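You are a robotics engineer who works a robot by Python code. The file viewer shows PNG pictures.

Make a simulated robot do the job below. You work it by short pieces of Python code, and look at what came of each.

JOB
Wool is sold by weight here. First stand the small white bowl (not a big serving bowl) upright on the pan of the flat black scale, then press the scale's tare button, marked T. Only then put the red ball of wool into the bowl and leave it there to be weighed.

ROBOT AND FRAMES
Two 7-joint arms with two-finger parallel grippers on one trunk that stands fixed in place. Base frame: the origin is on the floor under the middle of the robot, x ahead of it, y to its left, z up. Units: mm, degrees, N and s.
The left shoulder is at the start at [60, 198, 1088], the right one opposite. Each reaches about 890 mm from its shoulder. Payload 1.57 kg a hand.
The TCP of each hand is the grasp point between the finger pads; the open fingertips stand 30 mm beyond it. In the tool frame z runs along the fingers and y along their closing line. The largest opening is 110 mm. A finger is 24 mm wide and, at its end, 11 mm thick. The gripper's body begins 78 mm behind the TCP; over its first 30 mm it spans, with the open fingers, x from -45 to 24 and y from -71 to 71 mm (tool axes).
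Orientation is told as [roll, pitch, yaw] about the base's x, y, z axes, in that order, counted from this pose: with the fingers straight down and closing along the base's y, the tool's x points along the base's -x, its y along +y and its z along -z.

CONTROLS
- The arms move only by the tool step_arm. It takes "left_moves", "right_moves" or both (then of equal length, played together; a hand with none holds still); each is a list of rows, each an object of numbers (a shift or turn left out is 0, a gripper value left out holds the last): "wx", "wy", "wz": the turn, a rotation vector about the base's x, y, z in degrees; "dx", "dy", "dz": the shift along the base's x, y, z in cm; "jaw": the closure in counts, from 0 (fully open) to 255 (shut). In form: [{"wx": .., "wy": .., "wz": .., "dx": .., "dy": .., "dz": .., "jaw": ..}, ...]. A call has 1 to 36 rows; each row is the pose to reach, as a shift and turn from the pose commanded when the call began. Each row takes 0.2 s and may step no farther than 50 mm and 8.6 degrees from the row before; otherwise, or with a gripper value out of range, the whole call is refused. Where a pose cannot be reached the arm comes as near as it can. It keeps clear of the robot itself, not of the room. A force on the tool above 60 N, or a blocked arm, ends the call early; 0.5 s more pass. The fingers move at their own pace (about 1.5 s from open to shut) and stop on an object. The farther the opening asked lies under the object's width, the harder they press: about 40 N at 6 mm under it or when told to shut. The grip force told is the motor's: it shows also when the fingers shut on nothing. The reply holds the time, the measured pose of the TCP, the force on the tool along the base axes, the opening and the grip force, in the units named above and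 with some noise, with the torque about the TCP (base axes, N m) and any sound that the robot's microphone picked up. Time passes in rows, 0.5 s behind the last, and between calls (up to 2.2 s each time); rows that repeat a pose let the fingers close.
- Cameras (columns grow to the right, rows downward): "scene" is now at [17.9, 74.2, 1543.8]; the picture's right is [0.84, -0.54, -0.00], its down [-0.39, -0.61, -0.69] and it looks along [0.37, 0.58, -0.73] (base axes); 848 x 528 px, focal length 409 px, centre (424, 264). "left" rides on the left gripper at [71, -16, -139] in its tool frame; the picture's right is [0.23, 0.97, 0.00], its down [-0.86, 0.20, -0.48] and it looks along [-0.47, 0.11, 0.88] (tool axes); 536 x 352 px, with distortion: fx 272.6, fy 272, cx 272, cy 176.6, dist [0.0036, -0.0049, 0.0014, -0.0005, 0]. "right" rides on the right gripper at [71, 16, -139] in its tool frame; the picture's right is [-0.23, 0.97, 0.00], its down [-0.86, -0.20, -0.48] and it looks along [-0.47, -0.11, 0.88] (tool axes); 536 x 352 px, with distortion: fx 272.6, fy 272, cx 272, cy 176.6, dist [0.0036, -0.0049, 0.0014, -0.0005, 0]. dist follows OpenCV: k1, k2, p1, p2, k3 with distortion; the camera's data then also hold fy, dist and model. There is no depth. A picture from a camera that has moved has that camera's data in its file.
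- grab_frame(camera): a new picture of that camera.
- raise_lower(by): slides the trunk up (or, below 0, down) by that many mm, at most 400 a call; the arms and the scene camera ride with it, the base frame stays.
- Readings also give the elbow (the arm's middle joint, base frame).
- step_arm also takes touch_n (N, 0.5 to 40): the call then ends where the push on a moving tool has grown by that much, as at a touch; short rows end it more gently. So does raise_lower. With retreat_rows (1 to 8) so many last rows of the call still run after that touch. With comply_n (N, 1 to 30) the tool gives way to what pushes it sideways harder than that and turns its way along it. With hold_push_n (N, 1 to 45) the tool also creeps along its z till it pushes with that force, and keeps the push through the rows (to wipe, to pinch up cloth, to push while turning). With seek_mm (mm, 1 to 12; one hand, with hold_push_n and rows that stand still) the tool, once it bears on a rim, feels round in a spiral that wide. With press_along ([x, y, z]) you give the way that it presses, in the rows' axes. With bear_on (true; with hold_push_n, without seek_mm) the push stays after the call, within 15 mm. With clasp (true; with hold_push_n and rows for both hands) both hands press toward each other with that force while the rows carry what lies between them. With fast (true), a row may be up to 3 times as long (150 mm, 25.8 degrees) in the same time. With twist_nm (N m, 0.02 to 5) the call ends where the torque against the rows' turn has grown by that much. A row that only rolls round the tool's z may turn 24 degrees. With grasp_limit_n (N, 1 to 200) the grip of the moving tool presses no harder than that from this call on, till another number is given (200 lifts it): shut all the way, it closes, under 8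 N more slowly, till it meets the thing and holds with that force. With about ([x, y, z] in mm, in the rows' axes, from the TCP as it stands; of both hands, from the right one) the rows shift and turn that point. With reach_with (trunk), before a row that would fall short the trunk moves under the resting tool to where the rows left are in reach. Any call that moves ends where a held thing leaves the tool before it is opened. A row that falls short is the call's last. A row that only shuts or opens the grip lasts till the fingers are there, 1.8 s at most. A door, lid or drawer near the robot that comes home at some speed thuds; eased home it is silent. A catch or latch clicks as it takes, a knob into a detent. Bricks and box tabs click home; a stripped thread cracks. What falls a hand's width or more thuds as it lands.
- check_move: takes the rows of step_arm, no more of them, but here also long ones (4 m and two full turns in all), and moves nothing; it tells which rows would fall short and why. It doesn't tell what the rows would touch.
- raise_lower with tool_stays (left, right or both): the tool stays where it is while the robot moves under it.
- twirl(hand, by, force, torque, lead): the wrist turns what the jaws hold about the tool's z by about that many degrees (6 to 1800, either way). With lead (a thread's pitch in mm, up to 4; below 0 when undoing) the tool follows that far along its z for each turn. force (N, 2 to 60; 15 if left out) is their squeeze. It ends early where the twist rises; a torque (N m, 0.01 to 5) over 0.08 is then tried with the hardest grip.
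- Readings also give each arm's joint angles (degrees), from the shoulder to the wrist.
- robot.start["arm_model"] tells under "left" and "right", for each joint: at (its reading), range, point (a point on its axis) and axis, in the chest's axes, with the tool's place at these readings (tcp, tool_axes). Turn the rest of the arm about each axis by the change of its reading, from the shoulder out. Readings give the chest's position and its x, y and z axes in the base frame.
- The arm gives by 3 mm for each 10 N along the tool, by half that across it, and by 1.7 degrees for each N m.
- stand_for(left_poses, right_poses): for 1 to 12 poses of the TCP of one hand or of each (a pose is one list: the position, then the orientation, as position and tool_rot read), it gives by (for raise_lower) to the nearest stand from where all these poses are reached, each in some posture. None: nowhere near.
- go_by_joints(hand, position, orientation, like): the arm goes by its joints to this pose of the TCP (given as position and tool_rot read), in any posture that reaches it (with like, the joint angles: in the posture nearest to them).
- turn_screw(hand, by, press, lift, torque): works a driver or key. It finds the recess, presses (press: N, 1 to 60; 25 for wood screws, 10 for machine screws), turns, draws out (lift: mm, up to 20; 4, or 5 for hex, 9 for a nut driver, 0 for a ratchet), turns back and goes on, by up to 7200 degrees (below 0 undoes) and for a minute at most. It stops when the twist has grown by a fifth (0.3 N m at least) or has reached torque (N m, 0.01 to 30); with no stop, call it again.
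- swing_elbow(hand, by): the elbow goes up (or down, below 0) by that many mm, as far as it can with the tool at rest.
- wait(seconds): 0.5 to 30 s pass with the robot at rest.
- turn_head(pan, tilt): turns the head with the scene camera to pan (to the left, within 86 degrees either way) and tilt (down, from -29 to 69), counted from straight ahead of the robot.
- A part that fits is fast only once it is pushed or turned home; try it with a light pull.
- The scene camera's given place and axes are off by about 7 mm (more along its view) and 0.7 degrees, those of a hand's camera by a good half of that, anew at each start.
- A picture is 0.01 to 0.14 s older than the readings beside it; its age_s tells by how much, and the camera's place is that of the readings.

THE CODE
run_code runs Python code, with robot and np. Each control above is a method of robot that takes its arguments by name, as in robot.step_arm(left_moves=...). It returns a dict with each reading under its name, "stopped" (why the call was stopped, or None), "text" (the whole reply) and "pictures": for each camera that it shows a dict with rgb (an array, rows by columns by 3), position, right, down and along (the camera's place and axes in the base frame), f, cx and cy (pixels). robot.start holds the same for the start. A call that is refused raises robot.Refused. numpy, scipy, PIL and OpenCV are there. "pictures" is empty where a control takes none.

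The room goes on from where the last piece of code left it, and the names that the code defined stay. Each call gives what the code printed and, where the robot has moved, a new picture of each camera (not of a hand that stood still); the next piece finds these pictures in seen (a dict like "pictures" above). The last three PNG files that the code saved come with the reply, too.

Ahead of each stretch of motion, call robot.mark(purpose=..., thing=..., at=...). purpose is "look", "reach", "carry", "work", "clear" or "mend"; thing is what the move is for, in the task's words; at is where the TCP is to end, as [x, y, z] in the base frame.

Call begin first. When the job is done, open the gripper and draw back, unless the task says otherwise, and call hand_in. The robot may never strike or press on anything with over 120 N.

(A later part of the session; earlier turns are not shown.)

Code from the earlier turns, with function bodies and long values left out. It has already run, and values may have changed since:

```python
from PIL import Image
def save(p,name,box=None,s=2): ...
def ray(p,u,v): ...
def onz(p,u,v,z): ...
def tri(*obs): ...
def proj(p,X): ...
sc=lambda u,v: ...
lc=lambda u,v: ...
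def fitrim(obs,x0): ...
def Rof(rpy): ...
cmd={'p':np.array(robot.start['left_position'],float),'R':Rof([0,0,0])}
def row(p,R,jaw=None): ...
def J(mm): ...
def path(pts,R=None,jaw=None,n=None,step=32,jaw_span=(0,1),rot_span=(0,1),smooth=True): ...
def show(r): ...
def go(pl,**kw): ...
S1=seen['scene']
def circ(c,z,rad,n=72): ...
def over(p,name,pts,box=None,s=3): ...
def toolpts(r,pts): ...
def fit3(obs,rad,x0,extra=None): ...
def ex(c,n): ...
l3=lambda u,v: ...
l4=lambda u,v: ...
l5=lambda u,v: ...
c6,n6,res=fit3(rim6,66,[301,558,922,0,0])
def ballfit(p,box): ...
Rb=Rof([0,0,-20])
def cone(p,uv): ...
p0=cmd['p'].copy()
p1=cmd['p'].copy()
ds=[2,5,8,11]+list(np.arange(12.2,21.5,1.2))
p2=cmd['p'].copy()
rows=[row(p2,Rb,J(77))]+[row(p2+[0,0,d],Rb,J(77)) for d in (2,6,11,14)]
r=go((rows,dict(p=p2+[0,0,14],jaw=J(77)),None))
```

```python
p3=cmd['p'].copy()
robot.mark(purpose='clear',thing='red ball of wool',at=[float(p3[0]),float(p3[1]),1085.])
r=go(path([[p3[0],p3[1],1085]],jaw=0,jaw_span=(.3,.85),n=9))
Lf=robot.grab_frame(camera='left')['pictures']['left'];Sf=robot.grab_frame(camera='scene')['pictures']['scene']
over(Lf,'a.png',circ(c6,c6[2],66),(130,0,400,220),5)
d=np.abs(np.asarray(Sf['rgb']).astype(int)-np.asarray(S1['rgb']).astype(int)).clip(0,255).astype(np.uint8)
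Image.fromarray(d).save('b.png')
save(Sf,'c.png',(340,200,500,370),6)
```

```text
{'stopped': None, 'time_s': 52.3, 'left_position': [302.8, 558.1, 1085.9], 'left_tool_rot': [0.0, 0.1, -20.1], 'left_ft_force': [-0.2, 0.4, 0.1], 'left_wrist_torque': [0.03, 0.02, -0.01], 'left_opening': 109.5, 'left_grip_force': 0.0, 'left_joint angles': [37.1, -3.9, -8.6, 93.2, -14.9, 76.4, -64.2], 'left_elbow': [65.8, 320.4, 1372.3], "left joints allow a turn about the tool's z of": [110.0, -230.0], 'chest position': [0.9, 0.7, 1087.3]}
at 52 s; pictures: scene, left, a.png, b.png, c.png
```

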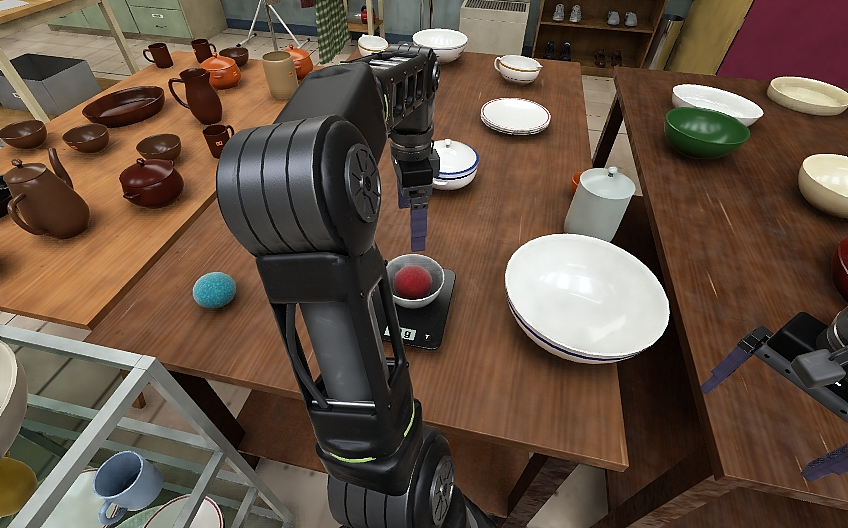

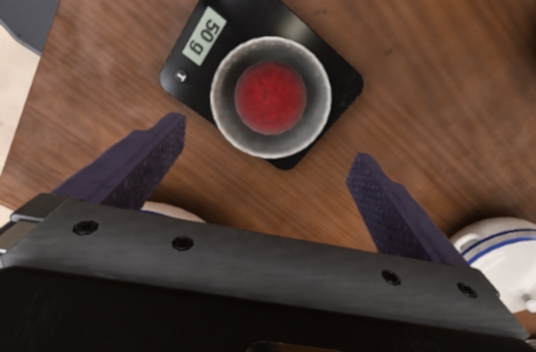

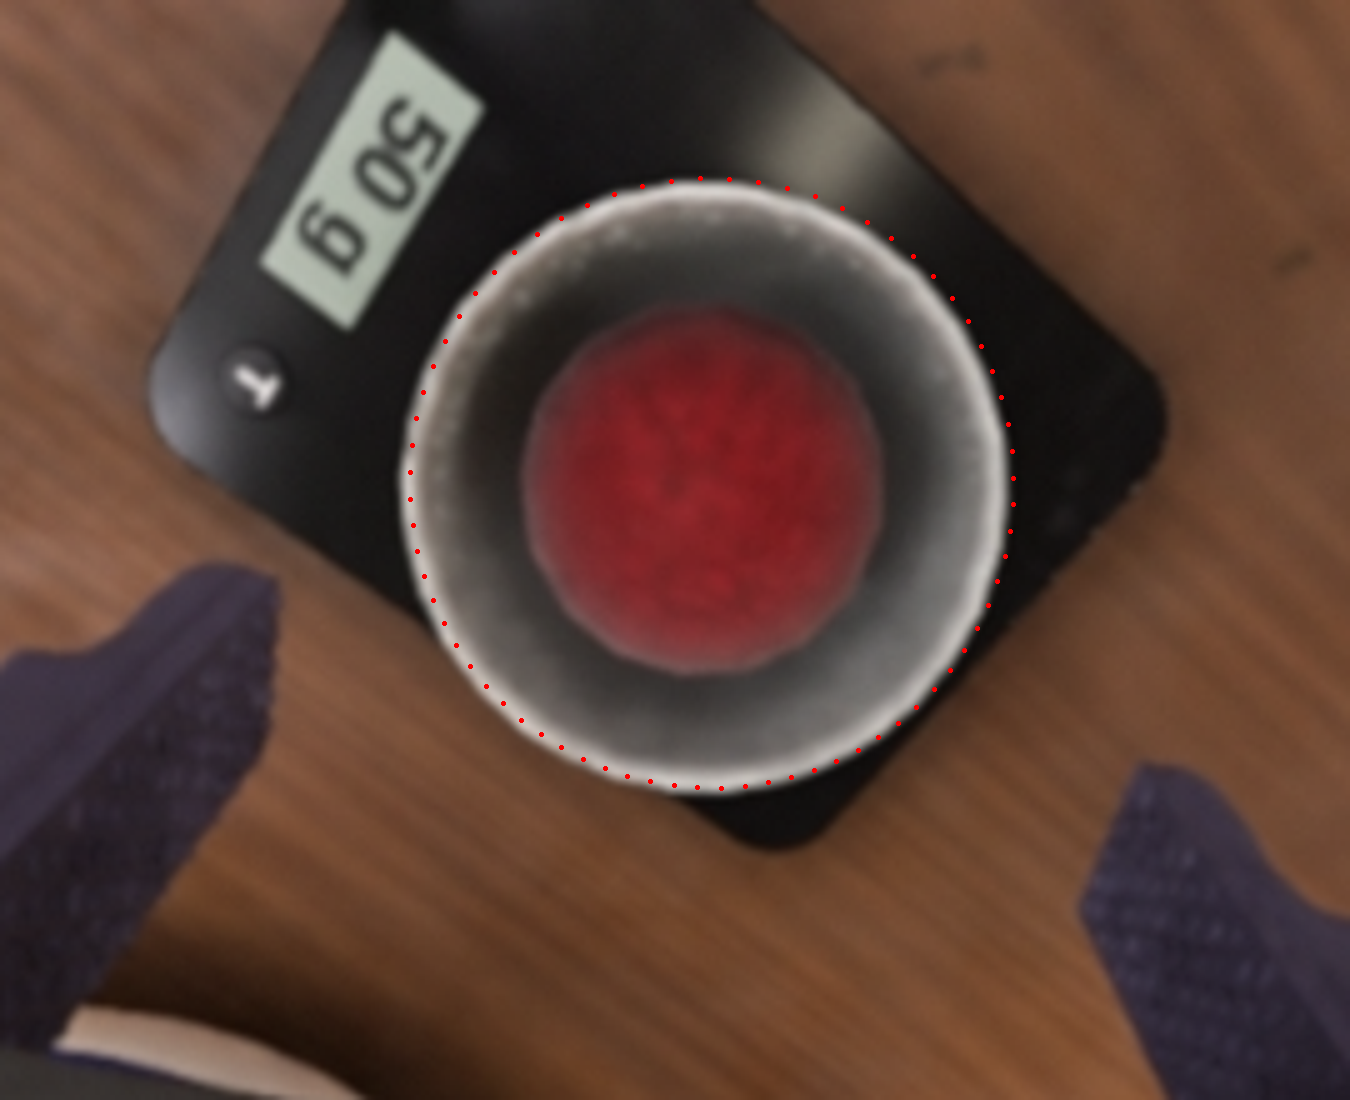

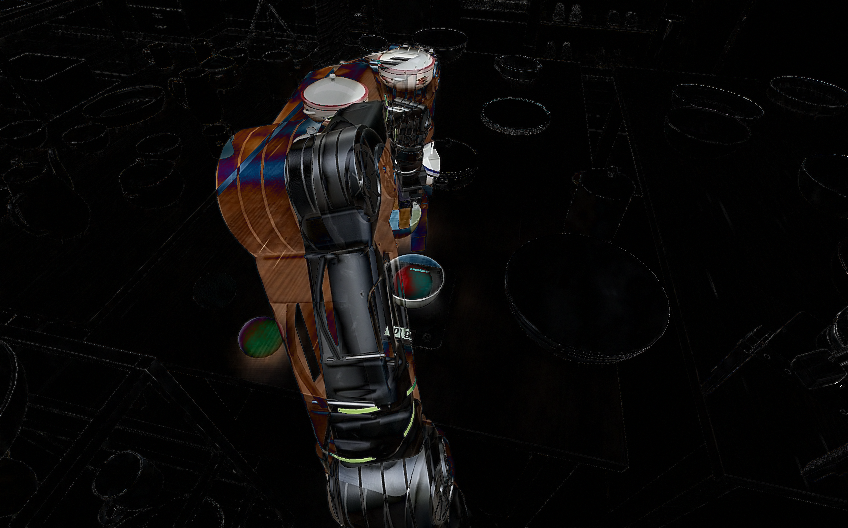

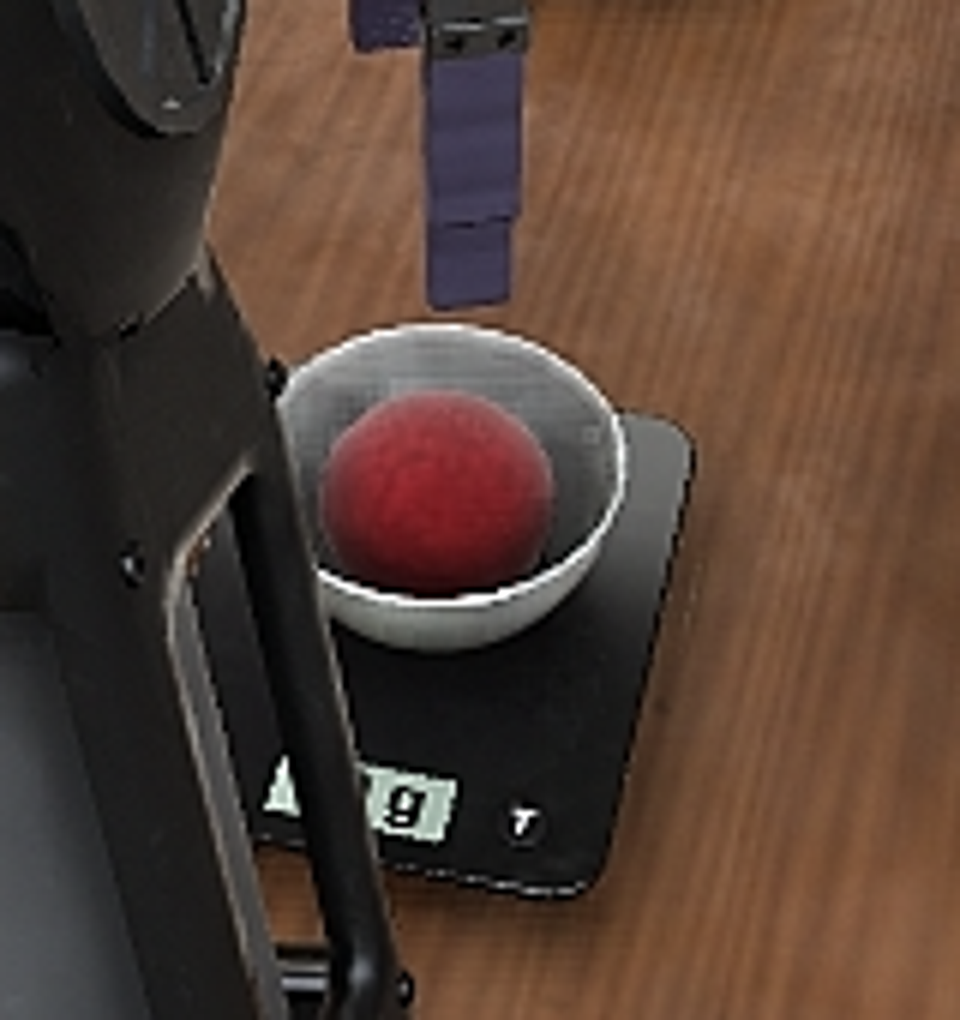

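Request:
hand_in()

```text
Handed in.
```

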